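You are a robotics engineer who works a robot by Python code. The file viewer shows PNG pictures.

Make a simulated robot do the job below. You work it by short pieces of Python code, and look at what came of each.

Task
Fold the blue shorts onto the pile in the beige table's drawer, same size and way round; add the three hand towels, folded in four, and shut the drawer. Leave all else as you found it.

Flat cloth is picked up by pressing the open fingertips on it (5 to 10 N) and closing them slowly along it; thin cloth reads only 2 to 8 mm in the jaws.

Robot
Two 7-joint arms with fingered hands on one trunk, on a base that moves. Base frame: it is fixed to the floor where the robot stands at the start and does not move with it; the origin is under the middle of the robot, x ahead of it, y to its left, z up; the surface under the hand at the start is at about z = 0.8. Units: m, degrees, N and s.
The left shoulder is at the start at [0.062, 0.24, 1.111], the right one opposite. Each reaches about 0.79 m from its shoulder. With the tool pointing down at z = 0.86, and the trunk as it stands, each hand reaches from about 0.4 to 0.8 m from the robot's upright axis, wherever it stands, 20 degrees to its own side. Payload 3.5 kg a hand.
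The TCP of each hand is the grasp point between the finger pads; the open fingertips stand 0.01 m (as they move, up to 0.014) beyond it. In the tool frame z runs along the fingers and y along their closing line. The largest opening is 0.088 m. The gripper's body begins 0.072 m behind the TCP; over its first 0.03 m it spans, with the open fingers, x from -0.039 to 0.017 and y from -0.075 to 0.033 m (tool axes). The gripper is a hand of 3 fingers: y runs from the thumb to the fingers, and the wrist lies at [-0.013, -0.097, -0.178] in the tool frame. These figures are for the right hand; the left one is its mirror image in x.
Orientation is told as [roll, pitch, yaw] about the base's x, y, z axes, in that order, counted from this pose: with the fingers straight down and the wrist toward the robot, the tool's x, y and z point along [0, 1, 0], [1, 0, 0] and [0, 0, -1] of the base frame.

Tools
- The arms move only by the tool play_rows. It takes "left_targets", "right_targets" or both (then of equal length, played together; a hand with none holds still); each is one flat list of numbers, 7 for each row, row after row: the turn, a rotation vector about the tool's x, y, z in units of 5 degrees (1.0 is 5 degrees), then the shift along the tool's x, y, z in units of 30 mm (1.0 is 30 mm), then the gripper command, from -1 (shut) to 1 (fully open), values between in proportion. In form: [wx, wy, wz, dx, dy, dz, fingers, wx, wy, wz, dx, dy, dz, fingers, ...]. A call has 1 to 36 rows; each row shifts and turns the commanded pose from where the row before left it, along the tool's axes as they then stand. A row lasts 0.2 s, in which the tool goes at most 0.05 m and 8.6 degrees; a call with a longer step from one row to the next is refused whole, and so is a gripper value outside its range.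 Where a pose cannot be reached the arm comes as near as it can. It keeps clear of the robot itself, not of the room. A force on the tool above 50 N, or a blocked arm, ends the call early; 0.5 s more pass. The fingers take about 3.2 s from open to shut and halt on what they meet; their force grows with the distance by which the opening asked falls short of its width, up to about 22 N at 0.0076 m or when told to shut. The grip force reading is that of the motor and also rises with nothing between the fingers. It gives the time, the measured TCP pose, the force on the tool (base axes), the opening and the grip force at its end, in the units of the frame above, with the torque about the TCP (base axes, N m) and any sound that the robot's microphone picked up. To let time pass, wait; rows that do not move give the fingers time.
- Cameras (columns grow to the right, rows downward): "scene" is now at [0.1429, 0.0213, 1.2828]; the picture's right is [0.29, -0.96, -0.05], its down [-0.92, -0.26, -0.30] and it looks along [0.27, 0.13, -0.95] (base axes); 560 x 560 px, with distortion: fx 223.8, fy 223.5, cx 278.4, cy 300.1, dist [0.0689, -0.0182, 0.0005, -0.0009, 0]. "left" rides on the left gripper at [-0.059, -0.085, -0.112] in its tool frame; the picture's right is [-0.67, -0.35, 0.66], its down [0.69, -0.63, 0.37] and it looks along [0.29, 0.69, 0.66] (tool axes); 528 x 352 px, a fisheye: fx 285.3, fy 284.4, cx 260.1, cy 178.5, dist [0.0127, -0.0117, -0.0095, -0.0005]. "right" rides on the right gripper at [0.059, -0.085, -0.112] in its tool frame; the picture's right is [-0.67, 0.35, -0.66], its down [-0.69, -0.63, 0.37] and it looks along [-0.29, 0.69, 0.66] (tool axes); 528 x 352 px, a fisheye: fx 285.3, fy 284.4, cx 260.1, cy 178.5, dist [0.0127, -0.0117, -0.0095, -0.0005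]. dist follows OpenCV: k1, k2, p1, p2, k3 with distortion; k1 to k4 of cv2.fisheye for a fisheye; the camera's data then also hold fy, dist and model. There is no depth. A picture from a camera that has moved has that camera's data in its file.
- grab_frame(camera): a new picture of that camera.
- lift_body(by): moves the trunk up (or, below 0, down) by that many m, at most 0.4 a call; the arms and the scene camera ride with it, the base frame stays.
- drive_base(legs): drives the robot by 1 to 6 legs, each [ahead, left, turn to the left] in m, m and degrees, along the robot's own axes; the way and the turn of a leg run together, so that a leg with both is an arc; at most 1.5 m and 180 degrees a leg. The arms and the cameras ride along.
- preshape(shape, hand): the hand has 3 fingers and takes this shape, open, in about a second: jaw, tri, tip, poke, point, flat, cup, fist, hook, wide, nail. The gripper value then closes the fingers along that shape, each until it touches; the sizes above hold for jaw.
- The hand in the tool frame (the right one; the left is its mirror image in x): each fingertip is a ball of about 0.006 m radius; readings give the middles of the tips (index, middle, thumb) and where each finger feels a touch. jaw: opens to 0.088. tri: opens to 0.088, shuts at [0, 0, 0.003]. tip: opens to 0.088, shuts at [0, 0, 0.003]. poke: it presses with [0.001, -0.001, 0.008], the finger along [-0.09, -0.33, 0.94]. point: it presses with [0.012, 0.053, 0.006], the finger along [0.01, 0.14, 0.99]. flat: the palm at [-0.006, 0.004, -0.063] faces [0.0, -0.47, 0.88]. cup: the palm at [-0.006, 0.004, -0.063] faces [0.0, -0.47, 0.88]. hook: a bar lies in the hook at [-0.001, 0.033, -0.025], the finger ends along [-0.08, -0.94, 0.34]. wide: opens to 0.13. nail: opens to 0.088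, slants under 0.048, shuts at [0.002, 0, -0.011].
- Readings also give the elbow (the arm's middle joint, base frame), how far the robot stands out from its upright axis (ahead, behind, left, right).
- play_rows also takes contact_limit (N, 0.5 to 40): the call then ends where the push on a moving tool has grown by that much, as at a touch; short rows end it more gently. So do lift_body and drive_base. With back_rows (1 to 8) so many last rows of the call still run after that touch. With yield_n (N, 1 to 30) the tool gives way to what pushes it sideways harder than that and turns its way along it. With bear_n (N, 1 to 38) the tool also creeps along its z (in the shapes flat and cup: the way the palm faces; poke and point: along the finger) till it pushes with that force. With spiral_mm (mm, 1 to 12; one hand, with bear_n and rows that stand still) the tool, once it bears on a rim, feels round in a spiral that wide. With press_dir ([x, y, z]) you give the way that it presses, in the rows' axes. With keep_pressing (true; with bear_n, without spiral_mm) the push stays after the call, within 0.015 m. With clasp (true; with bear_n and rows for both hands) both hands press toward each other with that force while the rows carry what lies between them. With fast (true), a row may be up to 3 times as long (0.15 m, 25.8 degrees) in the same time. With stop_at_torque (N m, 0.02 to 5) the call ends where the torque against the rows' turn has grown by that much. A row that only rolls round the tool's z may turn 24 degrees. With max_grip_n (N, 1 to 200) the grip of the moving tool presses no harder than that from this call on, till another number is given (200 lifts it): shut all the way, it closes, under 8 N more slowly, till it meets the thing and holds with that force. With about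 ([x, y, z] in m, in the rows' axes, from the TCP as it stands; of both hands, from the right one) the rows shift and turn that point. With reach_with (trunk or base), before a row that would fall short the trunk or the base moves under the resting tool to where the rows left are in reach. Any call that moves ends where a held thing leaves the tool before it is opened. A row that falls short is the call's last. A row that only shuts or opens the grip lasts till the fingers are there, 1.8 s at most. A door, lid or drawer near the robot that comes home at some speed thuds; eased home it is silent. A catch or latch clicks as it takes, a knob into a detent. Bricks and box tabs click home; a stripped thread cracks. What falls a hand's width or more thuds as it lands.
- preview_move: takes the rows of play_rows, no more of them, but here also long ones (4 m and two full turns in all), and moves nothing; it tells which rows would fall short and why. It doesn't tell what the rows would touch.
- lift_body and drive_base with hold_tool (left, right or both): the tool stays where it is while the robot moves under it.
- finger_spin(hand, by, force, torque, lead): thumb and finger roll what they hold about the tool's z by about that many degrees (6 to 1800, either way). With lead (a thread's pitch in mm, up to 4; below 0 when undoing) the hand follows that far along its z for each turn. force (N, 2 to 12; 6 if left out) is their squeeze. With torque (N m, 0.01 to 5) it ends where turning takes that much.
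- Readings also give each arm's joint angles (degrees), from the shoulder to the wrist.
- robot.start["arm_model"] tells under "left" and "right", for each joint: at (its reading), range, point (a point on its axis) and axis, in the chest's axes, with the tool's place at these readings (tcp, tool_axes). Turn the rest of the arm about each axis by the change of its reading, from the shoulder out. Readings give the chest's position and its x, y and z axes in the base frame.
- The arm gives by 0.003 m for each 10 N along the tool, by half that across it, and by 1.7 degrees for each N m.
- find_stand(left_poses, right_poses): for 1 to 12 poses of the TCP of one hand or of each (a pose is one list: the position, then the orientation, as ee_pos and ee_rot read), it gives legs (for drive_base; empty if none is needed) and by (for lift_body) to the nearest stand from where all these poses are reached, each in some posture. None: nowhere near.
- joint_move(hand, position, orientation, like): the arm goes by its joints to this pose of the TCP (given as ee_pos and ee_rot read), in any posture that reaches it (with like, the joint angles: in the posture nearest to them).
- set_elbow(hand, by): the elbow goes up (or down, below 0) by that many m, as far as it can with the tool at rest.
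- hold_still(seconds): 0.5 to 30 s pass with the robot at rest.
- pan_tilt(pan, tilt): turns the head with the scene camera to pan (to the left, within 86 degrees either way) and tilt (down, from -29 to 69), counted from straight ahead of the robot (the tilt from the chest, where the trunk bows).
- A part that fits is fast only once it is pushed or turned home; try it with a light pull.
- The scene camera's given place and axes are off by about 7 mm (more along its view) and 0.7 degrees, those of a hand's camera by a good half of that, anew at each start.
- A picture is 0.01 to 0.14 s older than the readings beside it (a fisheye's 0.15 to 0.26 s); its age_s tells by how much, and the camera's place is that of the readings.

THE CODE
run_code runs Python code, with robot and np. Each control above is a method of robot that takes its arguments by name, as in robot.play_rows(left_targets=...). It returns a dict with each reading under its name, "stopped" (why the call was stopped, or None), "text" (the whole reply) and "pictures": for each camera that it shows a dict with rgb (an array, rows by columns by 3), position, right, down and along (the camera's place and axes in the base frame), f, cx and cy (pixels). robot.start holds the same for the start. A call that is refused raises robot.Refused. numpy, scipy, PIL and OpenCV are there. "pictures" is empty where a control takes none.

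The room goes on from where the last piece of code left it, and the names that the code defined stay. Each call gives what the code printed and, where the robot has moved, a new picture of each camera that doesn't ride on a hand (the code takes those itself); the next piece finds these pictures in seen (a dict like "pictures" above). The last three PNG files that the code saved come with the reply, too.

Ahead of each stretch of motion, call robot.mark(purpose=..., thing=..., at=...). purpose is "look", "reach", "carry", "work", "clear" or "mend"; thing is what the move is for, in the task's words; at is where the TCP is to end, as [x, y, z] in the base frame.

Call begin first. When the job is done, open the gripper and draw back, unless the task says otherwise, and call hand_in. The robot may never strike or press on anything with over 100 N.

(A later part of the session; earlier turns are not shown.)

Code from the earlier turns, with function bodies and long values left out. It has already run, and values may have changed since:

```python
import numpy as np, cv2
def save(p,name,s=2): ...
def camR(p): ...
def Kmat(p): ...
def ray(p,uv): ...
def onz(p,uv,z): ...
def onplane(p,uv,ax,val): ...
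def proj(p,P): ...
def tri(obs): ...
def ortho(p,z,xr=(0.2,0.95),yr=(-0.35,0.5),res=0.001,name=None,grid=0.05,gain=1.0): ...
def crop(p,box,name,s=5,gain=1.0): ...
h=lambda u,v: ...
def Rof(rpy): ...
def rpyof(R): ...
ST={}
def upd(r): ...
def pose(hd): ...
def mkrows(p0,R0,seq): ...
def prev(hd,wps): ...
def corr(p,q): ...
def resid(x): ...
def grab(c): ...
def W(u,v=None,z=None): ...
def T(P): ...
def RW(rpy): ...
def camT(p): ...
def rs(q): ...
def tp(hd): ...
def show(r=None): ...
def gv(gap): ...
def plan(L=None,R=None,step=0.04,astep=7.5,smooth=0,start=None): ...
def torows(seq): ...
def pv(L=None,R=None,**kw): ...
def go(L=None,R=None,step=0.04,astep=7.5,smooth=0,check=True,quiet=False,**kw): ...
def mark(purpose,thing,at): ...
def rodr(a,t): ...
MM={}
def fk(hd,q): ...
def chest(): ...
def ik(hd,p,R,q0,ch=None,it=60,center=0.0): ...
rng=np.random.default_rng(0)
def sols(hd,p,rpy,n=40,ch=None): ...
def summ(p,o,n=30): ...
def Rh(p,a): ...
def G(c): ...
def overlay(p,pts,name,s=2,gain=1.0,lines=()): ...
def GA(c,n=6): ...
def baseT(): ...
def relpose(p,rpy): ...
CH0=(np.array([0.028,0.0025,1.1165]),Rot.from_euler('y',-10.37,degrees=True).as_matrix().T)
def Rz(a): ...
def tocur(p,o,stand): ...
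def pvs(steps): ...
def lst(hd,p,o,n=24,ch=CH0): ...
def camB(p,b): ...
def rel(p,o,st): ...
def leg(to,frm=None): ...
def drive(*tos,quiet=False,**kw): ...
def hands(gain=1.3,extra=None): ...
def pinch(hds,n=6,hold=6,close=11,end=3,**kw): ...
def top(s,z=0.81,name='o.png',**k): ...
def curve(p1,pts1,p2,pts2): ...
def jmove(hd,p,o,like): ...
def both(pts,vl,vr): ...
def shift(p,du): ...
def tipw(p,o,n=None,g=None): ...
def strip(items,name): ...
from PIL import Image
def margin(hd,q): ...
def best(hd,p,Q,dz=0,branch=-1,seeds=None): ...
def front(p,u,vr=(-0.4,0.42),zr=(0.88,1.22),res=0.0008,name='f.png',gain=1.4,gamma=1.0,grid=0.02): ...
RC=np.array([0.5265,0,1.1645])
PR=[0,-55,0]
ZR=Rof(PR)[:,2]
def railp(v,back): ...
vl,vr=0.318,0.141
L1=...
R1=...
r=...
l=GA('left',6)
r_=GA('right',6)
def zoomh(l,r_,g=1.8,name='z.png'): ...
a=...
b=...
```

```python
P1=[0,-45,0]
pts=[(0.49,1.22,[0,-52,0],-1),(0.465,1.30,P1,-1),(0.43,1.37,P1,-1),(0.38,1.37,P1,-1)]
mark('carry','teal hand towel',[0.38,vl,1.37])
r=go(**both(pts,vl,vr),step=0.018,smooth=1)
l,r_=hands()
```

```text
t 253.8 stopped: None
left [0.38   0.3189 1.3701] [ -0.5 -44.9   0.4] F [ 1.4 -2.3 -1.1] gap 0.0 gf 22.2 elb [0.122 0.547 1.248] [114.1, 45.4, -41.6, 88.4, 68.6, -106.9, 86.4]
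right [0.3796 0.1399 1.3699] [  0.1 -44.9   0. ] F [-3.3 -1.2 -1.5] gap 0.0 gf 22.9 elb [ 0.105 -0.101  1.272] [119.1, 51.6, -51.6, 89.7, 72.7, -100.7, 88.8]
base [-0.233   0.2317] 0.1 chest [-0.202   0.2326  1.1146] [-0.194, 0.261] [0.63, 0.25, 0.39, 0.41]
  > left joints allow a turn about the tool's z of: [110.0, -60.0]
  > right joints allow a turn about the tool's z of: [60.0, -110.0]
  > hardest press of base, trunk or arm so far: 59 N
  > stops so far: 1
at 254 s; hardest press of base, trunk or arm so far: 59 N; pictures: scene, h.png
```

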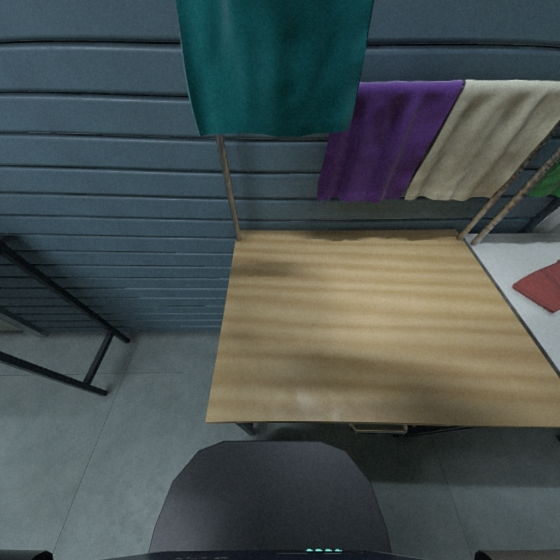

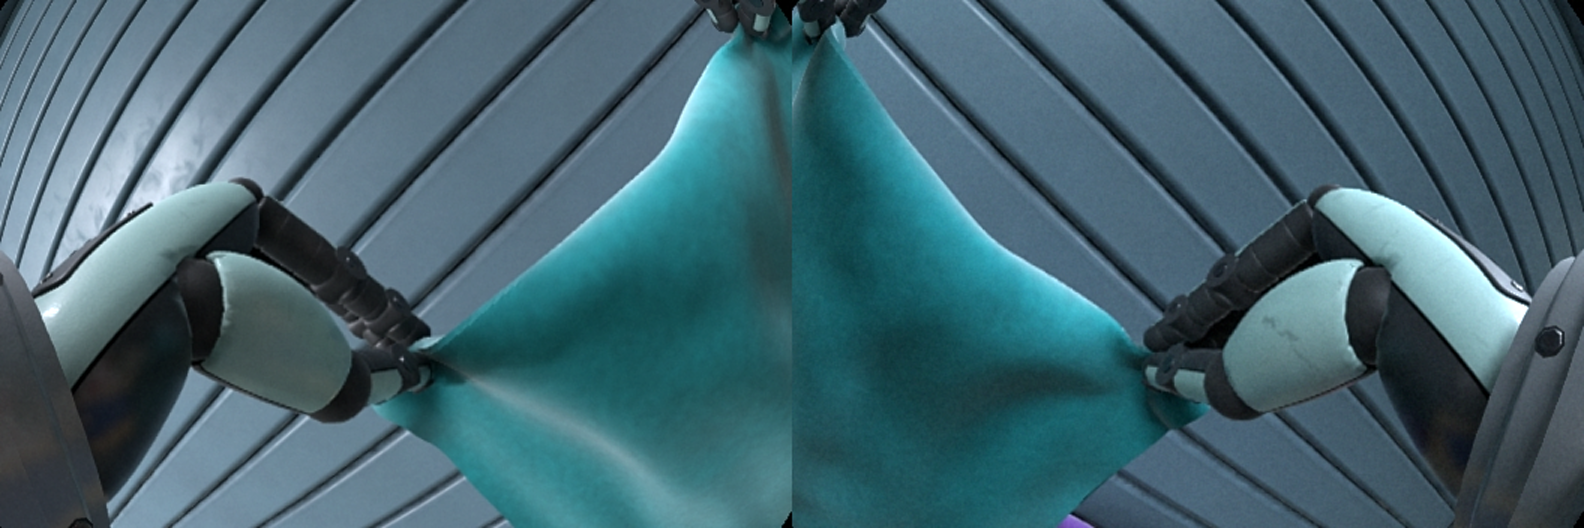

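```python
s=GA('scene',10)
print('hem',onplane(s,[(201,135),(270,136),(349,130)],0,0.385))
crop(s,(290,70,380,220),'c.png',7,1.9)
def pair(c,yaw,pit,hw,roll=0):
    Q=Rz(yaw)@Rof([roll,pit,0]); d=Rz(yaw)@np.array([0,hw,0]); c=np.array(c,float)
    return (c+d,Q),(c-d,Q)
hw=0.0885
def drape_steps(st,vc,sg=1,uc=0.118,v0=-0.15):
    P=[((uc,vc+sg*v0,1.06),-40),((uc,vc+sg*(v0+0.07),0.98),-40),((uc,vc,0.905),-42),((uc,vc+sg*0.105,0.82),-45),((uc,vc+sg*0.14,0.86),-40)]
    return [(st,)+pair(c,-90*sg,p,hw) for c,p in P]
cur=tuple(baseT())
for st in[(-0.28,0.45,-45),(-0.27,0.43,-45),(-0.27,0.43,-50),(-0.27,0.42,-40),(-0.26,0.44,-45)]:
    pre=[(cur,)+pair((0.37,0.19,1.25),-15,-42,hw),(cur,)+pair((0.40,0.14,1.14),-30,-40,hw)]
    print(st,pvs(pre+drape_steps(st,0)))
```

```text
hem [[0.385  0.3565 1.1425]
 [0.385  0.2414 1.1429]
 [0.385  0.1113 1.1509]]
(-0.28, 0.45, -45) right hand would fall short: row 7 (row 7: the arm would meet the robot's body; short by 0.017 m and 2.0 degrees; no clear posture reaches the last pose from here; it does with the base 0.071 m ahead and 0.071 to the left; it does with the tool turned by [13.0, 1.0, 7.0] degrees about the base axes; with reach_with the robot looks for a place from which the rows are in reach)
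(-0.27, 0.43, -45) right hand would fall short: row 7 (row 7: the arm would meet the robot's body; short by 0.043 m and 4.0 degrees; no clear posture reaches the last pose from here; it does with the base 0.071 m ahead and 0.071 to the left; it does with the tool turned by [8.0, -9.0, 10.0] degrees about the base axes; with reach_with the robot looks for a place from which the rows are in reach)
(-0.27, 0.43, -50) right hand would fall short: row 7 (row 7: the arm would meet the robot's body; short by 0.052 m and 4.0 degrees; no clear posture reaches the last pose from here; it does with the base 0.0 m ahead and 0.1 to the left; it does with the tool turned by [8.0, -8.0, 10.0] degrees about the base axes; with reach_with the robot looks for a place from which the rows are in reach)
(-0.27, 0.42, -40) right hand would fall short: row 7 (row 7: the arm would meet the robot's body; short by 0.043 m and 4.0 degrees; no clear posture reaches the last pose from here; it does with the base 0.071 m ahead and 0.071 to the left; it does with the tool turned by [7.0, -9.0, 10.0] degrees about the base axes; with reach_with the robot looks for a place from which the rows are in reach)
(-0.26, 0.44, -45) right hand would fall short: row 7 (row 7: the arm would meet the robot's body; short by 0.027 m and 2.0 degrees; no clear posture reaches the last pose from here; it does with the base 0.071 m ahead and 0.071 to the left; it does with the tool turned by [13.0, 1.0, 7.0] degrees about the base axes; with reach_with the robot looks for a place from which the rows are in reach)
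at 258 s; hardest press of base, trunk or arm so far: 59 N; pictures: scene, c.png
```

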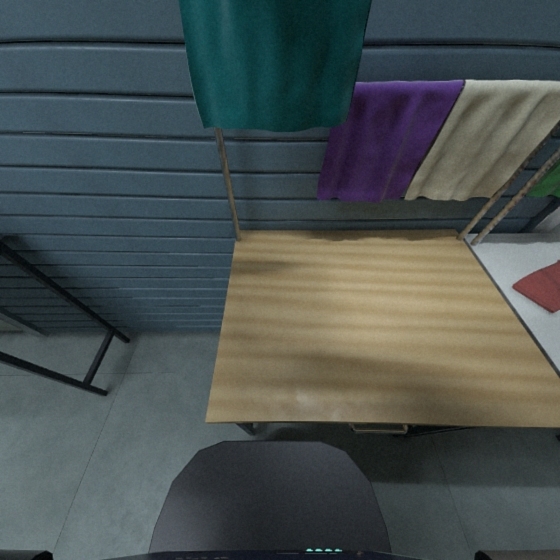

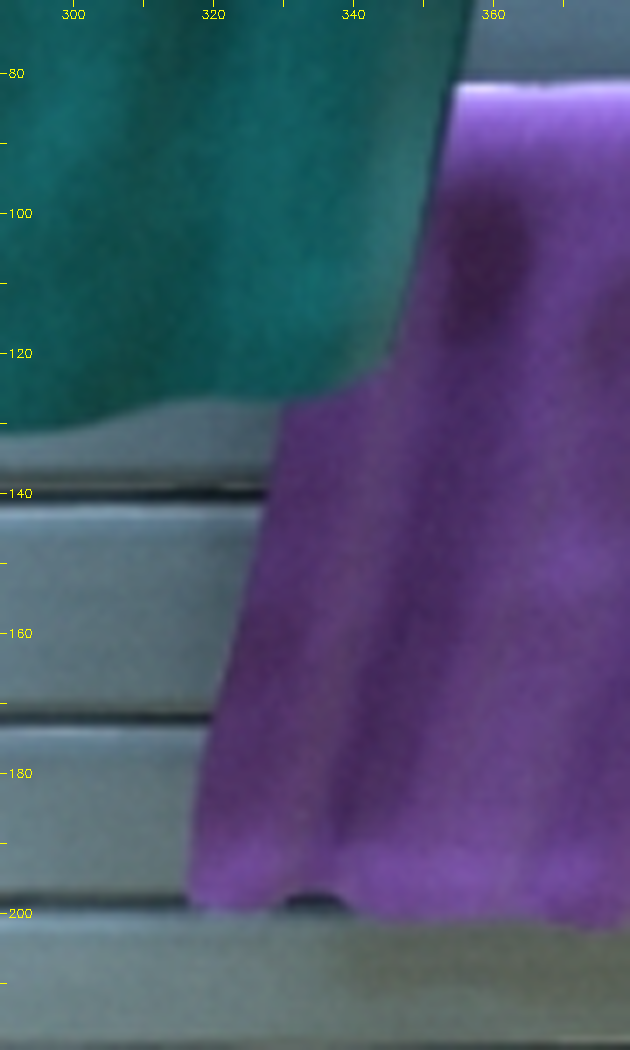

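```python
def pgo(pts,hw,**kw):
    """pts: (centre,yaw,pitch,grip[,rows]); subdivided so that the hands keep their distance"""
    L=[];R=[]; pl,Ql=tp('left'); pr,_=tp('right'); d=pl-pr
    c0=(pl+pr)/2; y0=np.degrees(np.arctan2(-d[0],d[1])); p0=rpyof(Rz(-y0)@Ql)[1]
    for c,y,p,g,*n in pts:
        k=max(1,int(np.ceil(abs(y-y0)/14)))
        for j in range(1,k+1):
            f=j/k; a,b=pair(np.array(c0)*(1-f)+np.array(c)*f,y0+(y-y0)*f,p0+(p-p0)*f,hw)
            L.append(a+(g,)+tuple(n if k==1 else ())); R.append(b+(g,)+tuple(n if k==1 else ()))
        c0,y0,p0=c,y,p
    if kw.pop('dry',False): return pv(L,R,**kw)
    return go(L=L,R=R,**kw)
pts=[((0.345,0.19,1.27),-14,-43,-1),((0.347,0.115,1.14),-40,-40,-1)]
print(pgo(pts,hw,dry=True,step=0.03,smooth=1))
mark('carry','teal hand towel',[0.208,0.105,0.82])
r=pgo(pts,hw,step=0.03,smooth=1)
r=drive([-0.277,0.455,-45])
l,r_=hands()
```

```text
10 rows; every row is in reach
t 262.1 stopped: None
left [0.4042 0.1823 1.1387] [  0.3 -39.8 -40.1] F [-0.9 -1.6 -0.3] gap 0.0 gf 21.9 elb [0.146 0.551 1.107] [87.9, 38.5, -46.8, 93.1, 57.4, -54.1, 53.6]
right [0.2899 0.0471 1.1403] [ -0.1 -40.2 -40.1] F [-3.4 -1.   0. ] gap 0.0 gf 22.4 elb [ 0.034 -0.06   1.374] [151.9, 48.8, -123.8, 122.8, 108.1, -121.6, 173.2]
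base [-0.233   0.2317] 0.1 chest [-0.2023  0.2324  1.1154] [-0.194, 0.261] [0.65, 0.25, 0.39, 0.36]
  > left joints allow a turn about the tool's z of: [20.0, -110.0]
  > right joints allow a turn about the tool's z of: [0.0, -190.0]
  > hardest press of base, trunk or arm so far: 59 N
  > stops so far: 1
[[-0.1293, 0.1946, -45.1]] dt 3.0
t 265.1 stopped: None
left [ 0.1389 -0.025   1.1399] [  0.2 -39.9 -85. ] F [-1.8 -0.9 -1.6] gap 0.0 gf 21.9 elb [0.217 0.418 1.108] [87.9, 38.6, -46.8, 93.3, 57.4, -54.3, 53.9]
right [-0.0372 -0.04    1.1406] [ -0.3 -40.1 -84.9] F [-0.9  0.9 -1.3] gap 0.0 gf 22.0 elb [-0.294  0.064  1.374] [151.9, 48.9, -123.7, 122.8, 108.1, -121.7, 173.1]
base [-0.2738  0.4598] -45.2 chest [-0.2538  0.4389  1.1154] [-0.194, 0.26] [0.65, 0.25, 0.39, 0.36]
  > hardest press of base, trunk or arm so far: 59 N
  > stops so far: 1
at 265 s; hardest press of base, trunk or arm so far: 59 N; pictures: scene, h.png
```

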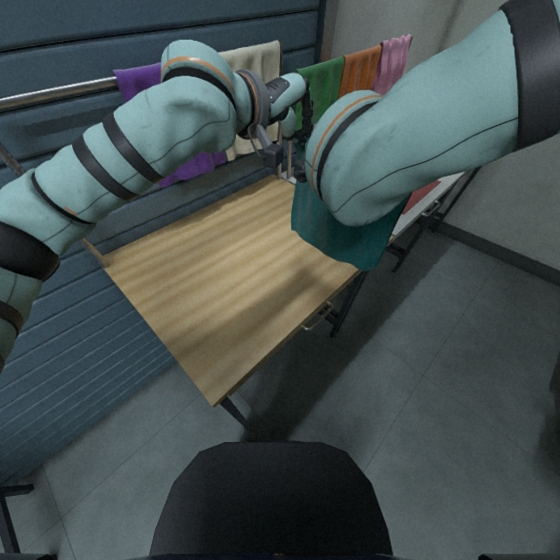

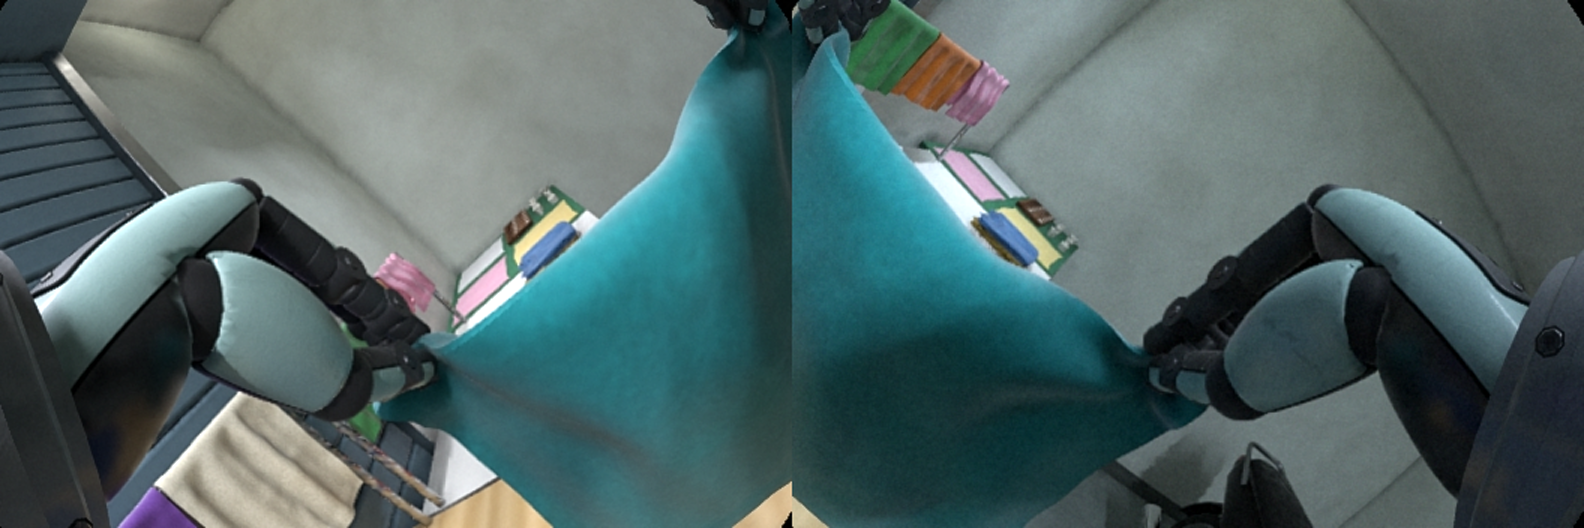

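```python
def drape_pts(vc,sg=1,uc=0.12,v0=-0.165):
    y=-90*sg
    return [((uc,vc+sg*v0,1.06),y,-42,-1),((uc,vc+sg*(v0+0.005),1.035),y,-42,-1),((uc,vc+sg*(v0+0.07),1.0),y,-42,-1),((uc,vc,0.92),y,-42,-1),((uc,vc+sg*0.07,0.845),y,-44,-1),((uc,vc+sg*0.105,0.82),y,-45,-1,3)]
pts=drape_pts(0)
print(pgo(pts,hw,dry=True,step=0.022,smooth=1))
rel_=[((0.12,0.11,0.835),-90,-45,gv(0.03),4),((0.12,0.115,0.90),-88,-42,gv(0.05))]
print(pgo(pts+rel_,hw,dry=True,step=0.03,smooth=1))
s=GA('scene',4); crop(s,(260,130,440,290),'c.png',6,1.8)
```

```text
28 rows; left hand would fall short: row 8, 9 (row 8: the arm is stretched; short by 0.004 m and 0.0 degrees; another posture of the arm reaches the last pose; with reach_with the robot looks for a place from which the rows are in reach) | right hand would fall short: row 13, 14, 15, 16, 17, 18, 19, 20, 21, 22, 23, 24, 25, 26, 27, 28 (row 13: joint 3, 7 at its end (1 is at the shoulder); short by 0.008 m and 0.0 degrees; another posture of the arm reaches the last pose; with reach_with the robot looks for a place from which the rows are in reach)
29 rows; right hand would fall short: row 10, 11, 12, 13, 14, 15, 16, 17, 18, 19, 20, 21, 22, 23 (row 10: joint 3, 7 at its end (1 is at the shoulder); short by 0.025 m and 0.0 degrees; another posture of the arm reaches the last pose; with reach_with the robot looks for a place from which the rows are in reach)
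at 267 s; hardest press of base, trunk or arm so far: 59 N; pictures: scene, c.png
```

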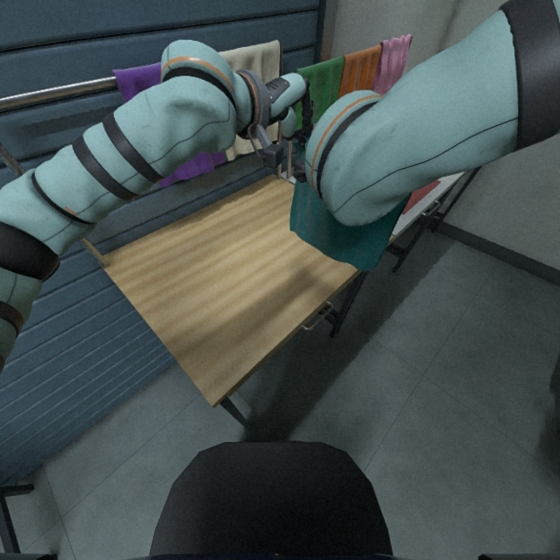

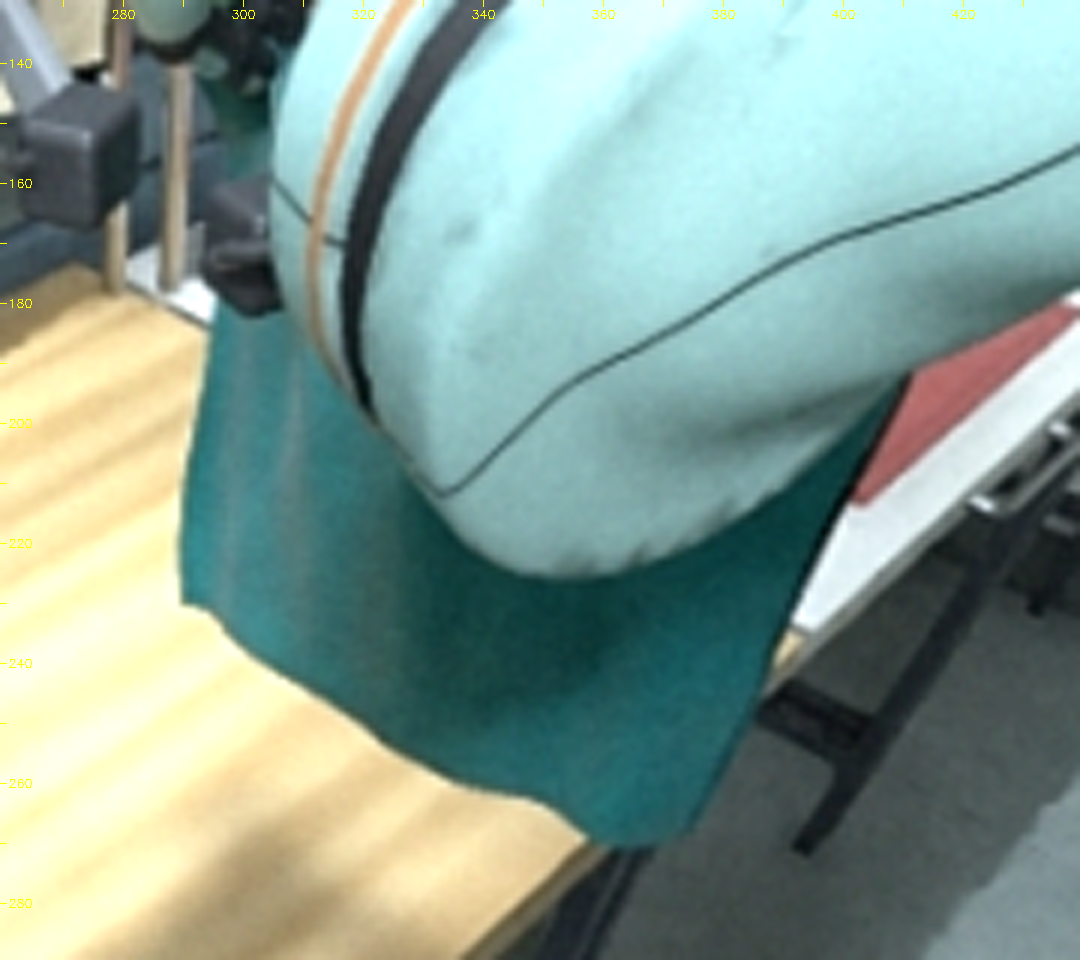

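```python
st=tuple(baseT())
def lstT(hd,p,Q,st=None,n=30):
    st=st or tuple(baseT()); M=Rz(-st[2]); pr=M@(np.array(p,float)-[st[0],st[1],0]); rg=MM[hd]['rg']; out=[]
    for i in range(n):
        q,e,P=ik(hd,pr,M@Q,rng.uniform(rg[:,0],rg[:,1]),CH0)
        if e<2e-3 and q[5]<0: out.append((P[3][2],q,P[3]))
    out.sort(key=lambda a:a[0]); last=None; print(hd,np.round(pr,3))
    for z,q,e in out:
        if last is not None and np.abs(q-last).max()<10: continue
        last=q; print('   ',np.round(q),np.round(e,2),'m%.0f'%margin(hd,q))
lstT('right',*tp('right'),n=50)
for c,y,p,*_ in [drape_pts(0,v0=-0.15)[i] for i in(0,3,5)]:
    lstT('right',*pair(c,y,p,hw)[1],n=50)
```

```text
right [ 0.521 -0.184  1.141]
    [  62.  -15.   -3.  120.  -28. -120.   51.] [ 0.29 -0.11  0.94] m8
    [  65.    6.  -16.  120.   17. -160.   91.] [ 0.34 -0.2   0.96] m4
    [ 128.   56.  -97.  123.  124. -161. -169.] [ 0.32 -0.34  1.29] m3
    [ 159.   43. -133.  122.  105. -108.  169.] [ 0.25 -0.26  1.39] m3
right [ 0.648 -0.213  1.06 ]
    [ 60. -10.   6.  93. -39. -94.  62.] [ 0.3  -0.14  0.93] m13
    [  60.   -2.   -3.   93.  -26. -105.   72.] [ 0.31 -0.18  0.93] m21
    [ 61. -16.  12.  93. -46. -87.  58.] [ 0.29 -0.11  0.93] m7
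    [  60.    4.   -8.   93.  -18. -111.   78.] [ 0.32 -0.2   0.94] m27
    [ 61. -17.  13.  93. -48. -85.  57.] [ 0.29 -0.11  0.94] m6
    [  75.   35.  -45.   94.   46. -147.  132.] [ 0.36 -0.32  1.04] m17
    [ 132.   38. -129.   94.   90. -107.  164.] [ 0.34 -0.26  1.29] m8
right [ 0.541 -0.107  0.92 ]
    [  34.  -14.  -25.   98.  -44. -108.   90.] [ 0.19 -0.13  0.85] m9
    [  37.   -8.  -29.   98.  -33. -118.   97.] [ 0.21 -0.16  0.85] m15
    [  32.  -18.  -22.   98.  -50. -102.   86.] [ 0.18 -0.12  0.85] m5
    [  38.   -7.  -30.   98.  -31. -120.   99.] [ 0.22 -0.16  0.86] m16
    [  32.  -20.  -21.   98.  -53. -100.   85.] [ 0.18 -0.11  0.86] m3
    [  44.    2.  -38.   99.   -8. -138.  115.] [ 0.25 -0.2   0.87] m25
    [  51.   10.  -47.   99.   21. -160.  140.] [ 0.29 -0.23  0.89] m4
    [ 109.   23. -112.  100.  121. -161. -143.] [ 0.39 -0.21  1.17] m3
    [ 114.   20. -118.   99.  115. -148. -150.] [ 0.38 -0.19  1.19] m16
right [ 0.467 -0.033  0.82 ]
    [  26.  -14.  -44.   84.  -40. -124.  121.] [ 0.15 -0.13  0.84] m9
    [  31.  -10.  -49.   84.  -25. -136.  130.] [ 0.18 -0.15  0.84] m13
    [  20.  -20.  -39.   83.  -55. -113.  114.] [ 0.13 -0.11  0.84] m3
    [  32.   -9.  -50.   84.  -23. -138.  131.] [ 0.18 -0.15  0.84] m14
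    [  35.   -7.  -54.   84.  -12. -146.  139.] [ 0.2  -0.16  0.84] m16
    [  39.   -4.  -58.   84.    6. -159.  152.] [ 0.22 -0.17  0.85] m5
    [ 108.   -7. -126.   84.  130. -150. -135.] [ 0.35 -0.08  1.11] m14
at 267 s; hardest press of base, trunk or arm so far: 59 N; pictures: none, as the robot has not moved
```

```python
def selfmotion(hd,p,Q,q0,st=None,dirn=-1,n=70):
    st=st or tuple(baseT()); M=Rz(-st[2]); pr=M@(np.array(p,float)-[st[0],st[1],0]); Qr=M@Q
    rg0=MM[hd]['rg']; MM[hd]['rg']=np.array([[-400,400.]]*7)
    try:
        q,e,P=ik(hd,pr,Qr,q0,CH0); out=[(q,P[3])]; prev=None
        for i in range(n):
            x,R_,P_,A=fk(hd,q); J=np.r_[np.cross(A,x-P_).T,0.25*A.T]; nv=np.linalg.svd(J)[2][-1]
            if prev is None:
                q1,_,P1=ik(hd,pr,Qr,q+3*nv,CH0)
                if (P1[3][2]-P[3][2])*dirn<0: nv=-nv
            elif nv@prev<0: nv=-nv
            prev=nv; q,e,P=ik(hd,pr,Qr,q+6*nv,CH0); out.append((q,P[3]))
            if dirn<0 and (P[3][2]<0.95): break
    finally: MM[hd]['rg']=rg0
    return out
q0=np.array(ST['right_joint angles'])
for c,y,p in[((0.051,-0.032,1.14),-85,-40),((0.12,-0.15,1.06),-90,-42),((0.12,-0.15,1.06),-90,-55),((0.11,-0.15,1.08),-82,-45),((0.10,-0.15,1.10),-80,-50)]:
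    o_=selfmotion('right',*pair(c,y,p,hw)[1],q0)
    print(c,y,p,'j6min %.0f j7max %.0f'%(min(a[0][5] for a in o_),max(a[0][6] for a in o_)),len(o_),np.round(o_[0][0]),np.round(o_[-1][0]),np.round(o_[-1][1],2))
```

```text
(0.051, -0.032, 1.14) -85 -40 j6min -348 j7max 312 71 [ 151.   49. -123.  122.  107. -121.  173.] [ 183.  -29. -185.  120.  318. -348.  286.] [0.11 0.04 1.28]
(0.12, -0.15, 1.06) -90 -42 j6min -150 j7max 164 35 [ 128.   41. -123.   94.   88. -113.  164.] [  62.   12.  -17.   93.   -3. -122.   90.] [ 0.34 -0.24  0.95]
(0.12, -0.15, 1.06) -90 -55 j6min -153 j7max 178 35 [ 129.   34. -132.   95.   88. -122.  178.] [  60.   20.  -29.   94.   -8. -119.   98.] [ 0.33 -0.27  0.95]
(0.11, -0.15, 1.08) -82 -45 j6min -134 j7max 159 33 [ 128.   49. -122.  102.   75. -108.  159.] [  59.   17.  -15.  100.   -2. -112.   80.] [ 0.33 -0.27  0.94]
(0.1, -0.15, 1.1) -80 -50 j6min -131 j7max 161 33 [ 131.   51. -125.  105.   71. -110.  161.] [  59.   21.  -16.  104.   -2. -109.   78.] [ 0.33 -0.29  0.95]
at 267 s; hardest press of base, trunk or arm so far: 59 N; pictures: none, as the robot has not moved
```

```python
mark('carry','teal hand towel',[0.208,0.105,0.82])
r=pgo([((0.12,-0.152,1.062),-90,-42,-1)],hw,step=0.025,quiet=True)
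r=upd(robot.set_elbow(hand='right',by=-0.35)); show(r)
pts=drape_pts(0,v0=-0.155)[1:]
print(pgo(pts,hw,dry=True,step=0.022,smooth=1))
print(pgo(pts+rel_,hw,dry=True,step=0.03,smooth=1))
l,r_=hands()
```

```text
t 271.0 stopped: None
left [ 0.2094 -0.1553  1.061 ] [ -0.1 -42.1 -89.9] F [-1.3 -1.5  0. ] gap 0.0 gf 21.7 elb [0.111 0.305 1.112] [96.8, 10.1, -39.0, 23.3, 106.4, -28.8, -36.8]
right [ 0.0312 -0.153   1.0614] [  0.1 -42.1 -90. ] F [-4.4  1.2  0. ] gap 0.0 gf 22.1 elb [-0.228  0.009  0.982] [66.6, 23.9, -28.3, 94.8, 19.1, -136.2, 108.1]
base [-0.2738  0.4598] -45.2 chest [-0.2533  0.4373  1.1147] [-0.194, 0.26] [0.79, 0.25, 0.31, 0.36]
  > right hand out of reach, approached as far as the arm can: row 1
  > hardest press of base, trunk or arm so far: 59 N
  > stops so far: 1
20 rows; every row is in reach
22 rows; every row is in reach
at 271 s; hardest press of base, trunk or arm so far: 59 N; pictures: scene, h.png
```

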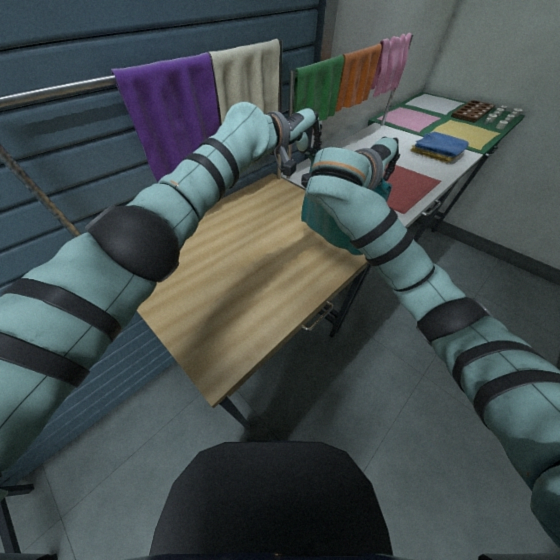

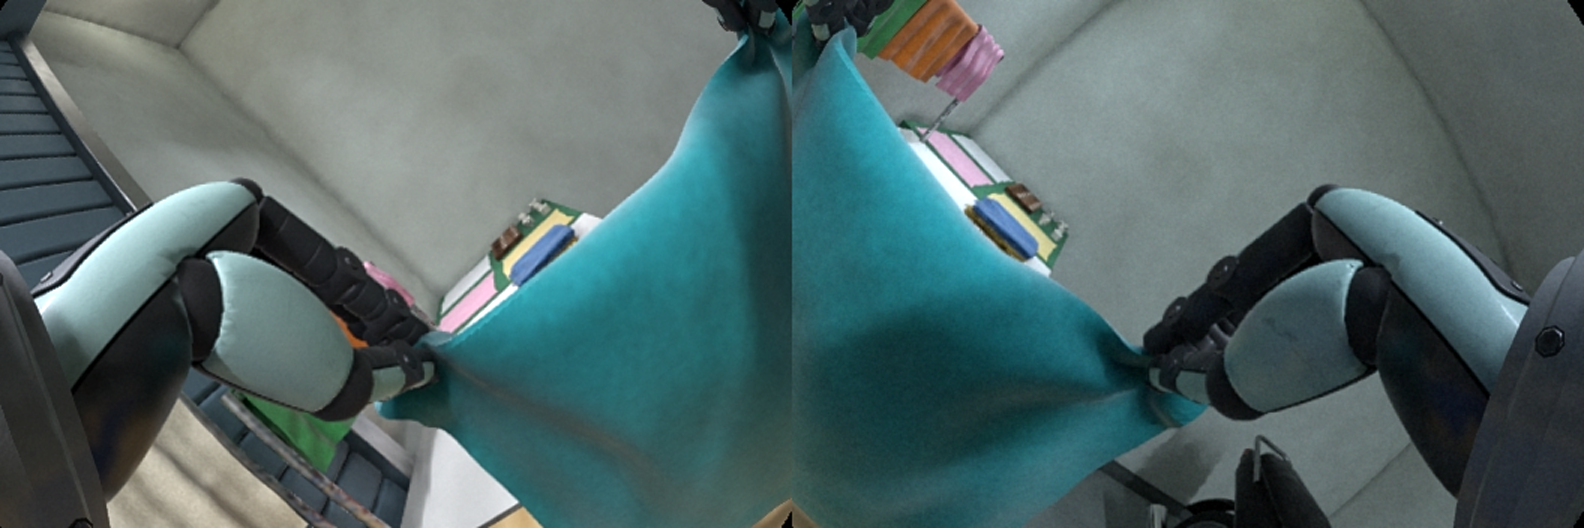

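```python
r=pgo(pts,hw,step=0.022,smooth=1)
l,r_=hands(); s=GA('scene',4); top(s,0.805)
```

```text
t 276.8 stopped: None
left [0.2082 0.1085 0.8213] [  0.1 -44.8 -90.1] F [-0.8 -1.8 -0.1] gap 0.0 gf 22.2 elb [0.196 0.585 0.936] [41.4, 47.1, -48.0, 93.4, 46.6, -0.7, 7.8]
right [0.0319 0.1061 0.8207] [  0.1 -44.7 -90.1] F [-0.5  1.5 -0.1] gap 0.0 gf 22.0 elb [-0.245  0.189  0.849] [37.9, -4.5, -56.6, 85.4, 2.1, -157.5, 149.4]
base [-0.2738  0.4598] -45.2 chest [-0.2535  0.4399  1.1155] [-0.194, 0.26] [0.61, 0.25, 0.5, 0.31]
  > left joints allow a turn about the tool's z of: [260.0, -50.0]
  > right joints allow a turn about the tool's z of: [10.0, -300.0]
  > hardest press of base, trunk or arm so far: 59 N
  > stops so far: 1
at 277 s; hardest press of base, trunk or arm so far: 59 N; pictures: scene, h.png, o.png
```

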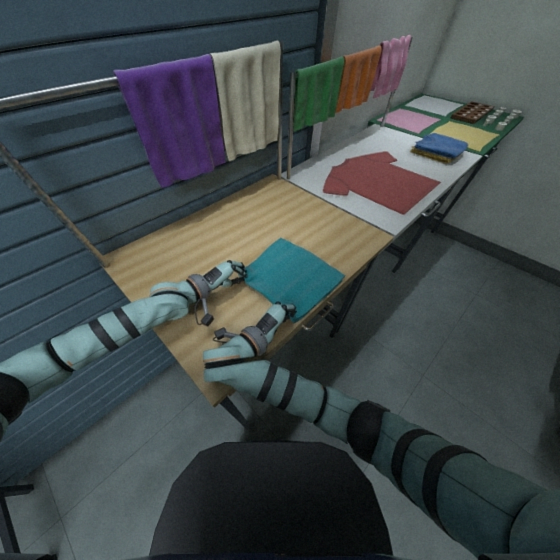

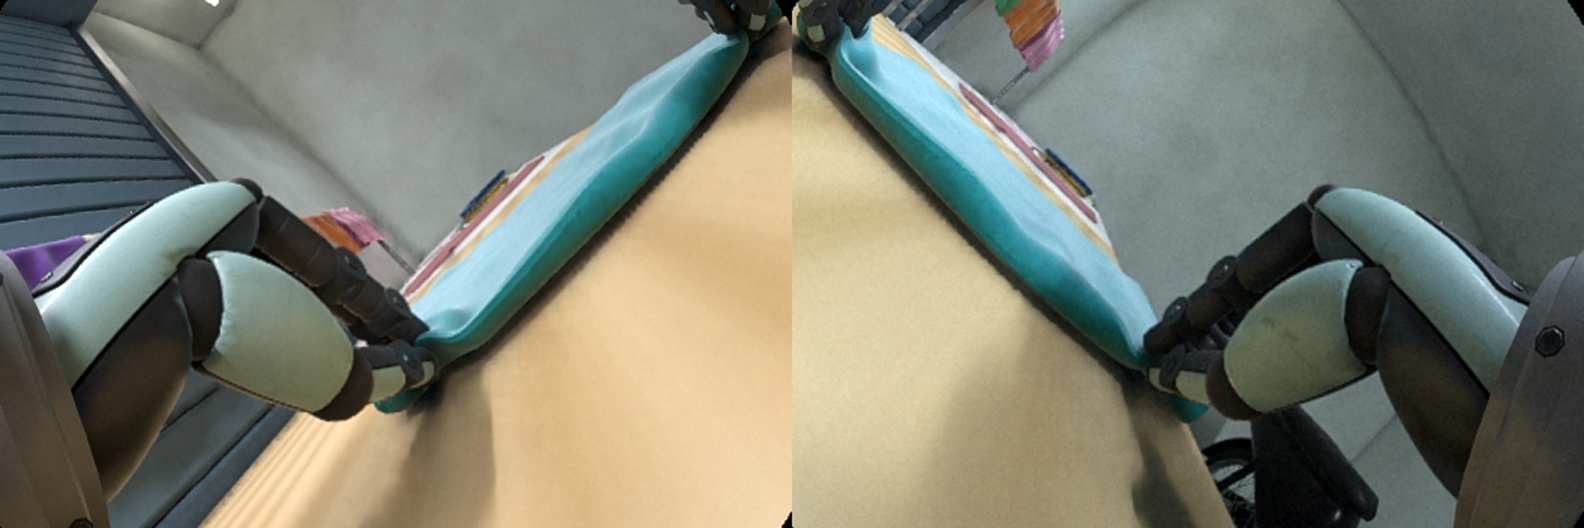

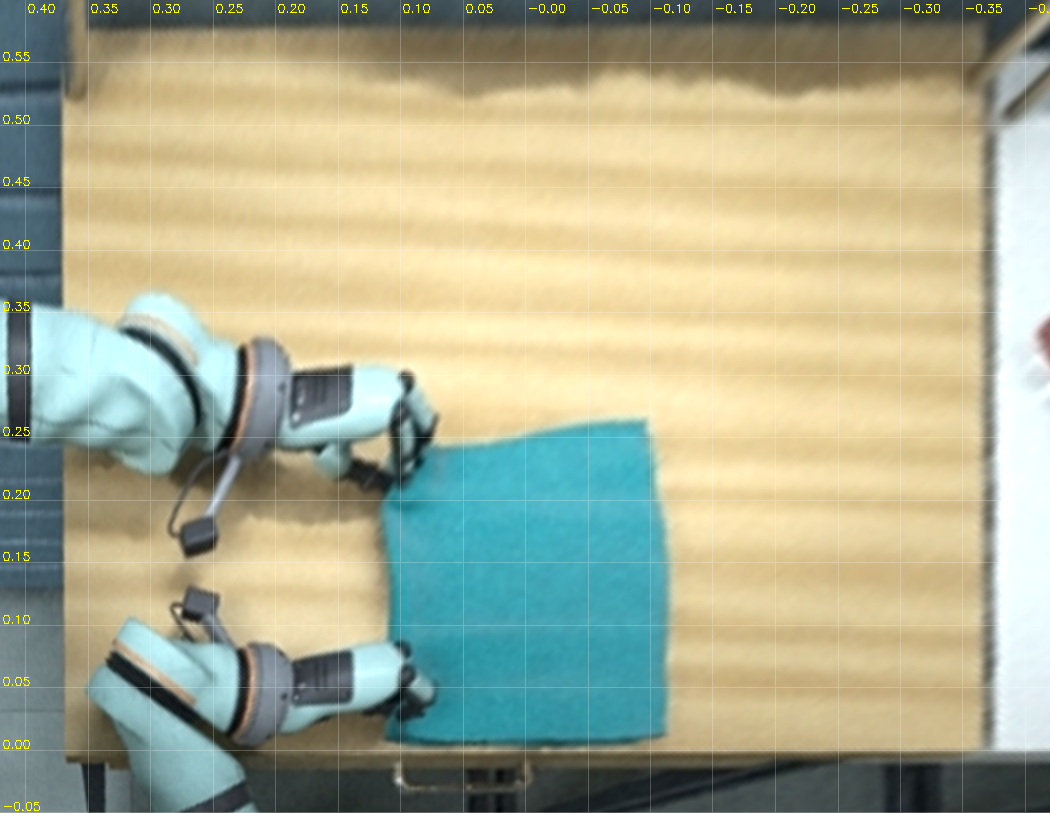

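```python
mark('clear','teal hand towel',[0.208,0.125,0.92])
rel_=[((0.12,0.112,0.832),-90,-45,gv(0.03),5),((0.12,0.122,0.87),-89,-44,gv(0.05)),((0.12,0.115,0.93),-80,-42,gv(0.056))]
print(pgo(rel_,hw,dry=True,step=0.03))
r=pgo(rel_,hw,step=0.03)
l,r_=hands(); s=GA('scene',8)
ortho(s,0.805,xr=(-0.04,0.31),yr=(-0.18,0.18),name='o.png',gain=1.6,res=0.0004)
```

```text
10 rows; every row is in reach
t 279.3 stopped: None
left [0.2072 0.1307 0.93  ] [ -0.3 -42.1 -80. ] F [-1.1 -1.5 -2.9] gap 0.0559 gf 0.0 elb [0.171 0.594 0.907] [33.9, 41.1, -23.3, 115.2, 41.8, -40.9, 29.4]
right [0.0328 0.0996 0.9302] [ -0.2 -42.3 -79.9] F [-3.2  0.6 -1.8] gap 0.054 gf 0.2 elb [-0.232  0.154  0.866] [44.3, -0.5, -52.7, 107.9, 7.0, -159.2, 128.6]
base [-0.2738  0.4598] -45.2 chest [-0.2538  0.4399  1.1155] [-0.194, 0.26] [0.61, 0.25, 0.49, 0.3]
  > left joints allow a turn about the tool's z of: [30.0, -60.0]
  > right joints allow a turn about the tool's z of: [20.0, -360.0]
  > hardest press of base, trunk or arm so far: 59 N
  > stops so far: 1
at 279 s; hardest press of base, trunk or arm so far: 59 N; pictures: scene, h.png, o.png
```

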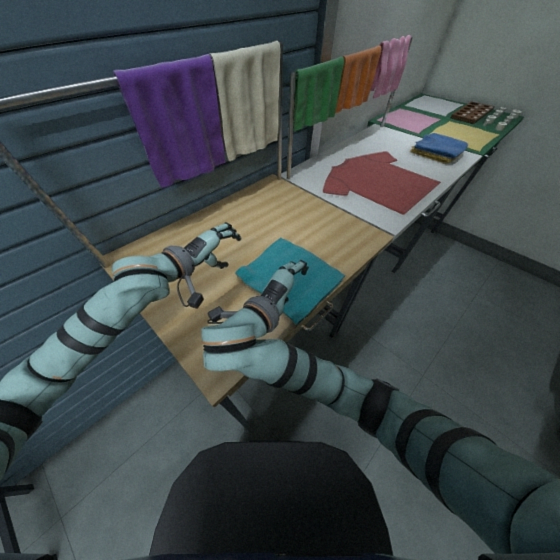

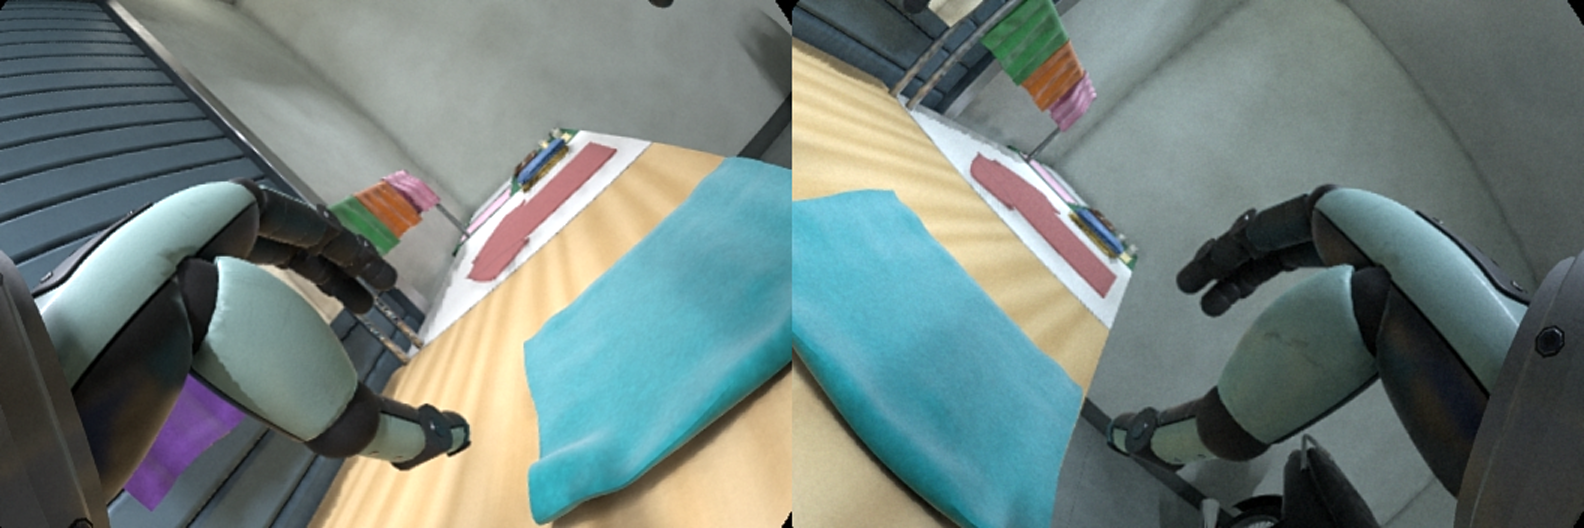

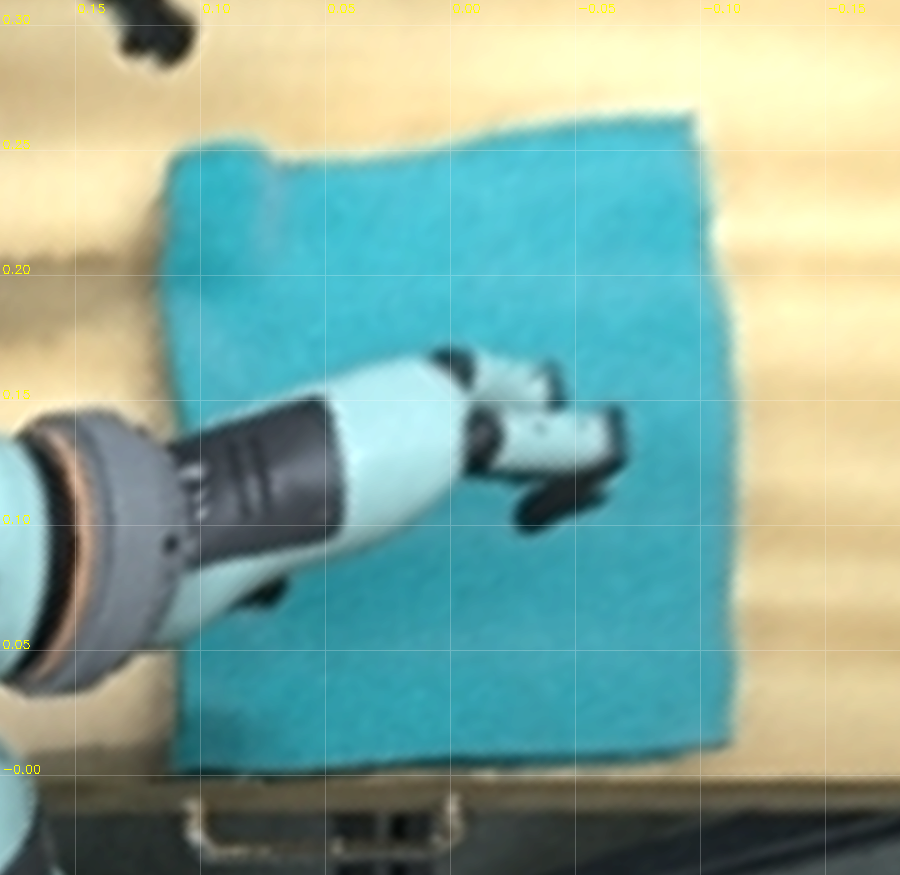

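```python
def absP(relp,st=None):
    st=st or tuple(baseT()); return Rz(st[2])@np.array(relp,float)+[st[0],st[1],0]
def clear_path(tos,legs=((0.028,0.345),(0.028,-0.345),(0.03,-0.405))):
    b=baseT(); m=9; mb=9
    for to in tos:
        a,l_,th=leg(to,b); 
        x=np.array(b[:2],float); hd=b[2]
        for i in range(60):
            hd+=th/120; x=x+(Rz(hd)@np.array([a,l_,0]))[:2]/60; hd+=th/120
            for g in legs:
                q=np.abs((Rz(-hd)@np.r_[np.array(g)-x,0])[:2])-[0.23,0.195]
                m=min(m,np.linalg.norm(np.maximum(q,0))+min(q.max(),0)-0.012)
            mb=min(mb,-x[0]-(0.195+0.035*min(1,abs(hd)/30)))
        b=to
    return 'leg clearance %.3f belly %.3f'%(m,mb)
print(clear_path([(-0.23,0.0,0)]))
hdg=baseT()[2]
pts=[(absP((0.55,0.0,1.05)),hdg-18,-46,None),(absP((0.58,0,1.18)),hdg,-50,None)]
print(pgo(pts,0.095,dry=True,smooth=1))
mark('reach','purple hand towel',railp(0.09,0.005))
r=pgo(pts,0.095,smooth=1,quiet=True)
s1=GA('scene',8); ortho(s1,0.805,xr=(-0.04,0.31),yr=(-0.18,0.18),name='o.png',gain=1.6,res=0.0004)
l1=GA('left',8); r1=GA('right',8); hands()
front(l1,0.535,vr=(-0.05,0.25),res=0.0004,name='f.png',gain=1.3,gamma=0.6)
show(r)
```

```text
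leg clearance 0.021 belly 0.035
8 rows; every row is in reach
t 281.9 stopped: None
left [0.2004 0.1135 1.1796] [  0.3 -50.1 -45.5] F [-1.1 -2.9 -1.1] gap 0.0562 gf 0.1 elb [0.134 0.378 0.965] [66.0, 11.4, -12.6, 121.4, 23.2, -111.8, 60.9]
right [ 0.0667 -0.0196  1.1789] [  0.3 -49.9 -45.7] F [-3.   3.  -1.7] gap 0.0544 gf 0.1 elb [-0.249 -0.027  1.035] [73.4, 34.3, -27.8, 122.4, 39.9, -117.0, 88.7]
base [-0.2738  0.4598] -45.2 chest [-0.254   0.438   1.1151] [-0.194, 0.26] [0.61, 0.25, 0.3, 0.4]
  > left joints allow a turn about the tool's z of: [310.0, -60.0]
  > right joints allow a turn about the tool's z of: [80.0, -310.0]
  > hardest press of base, trunk or arm so far: 59 N
  > stops so far: 1
at 282 s; hardest press of base, trunk or arm so far: 59 N; pictures: scene, o.png, h.png, f.png
```

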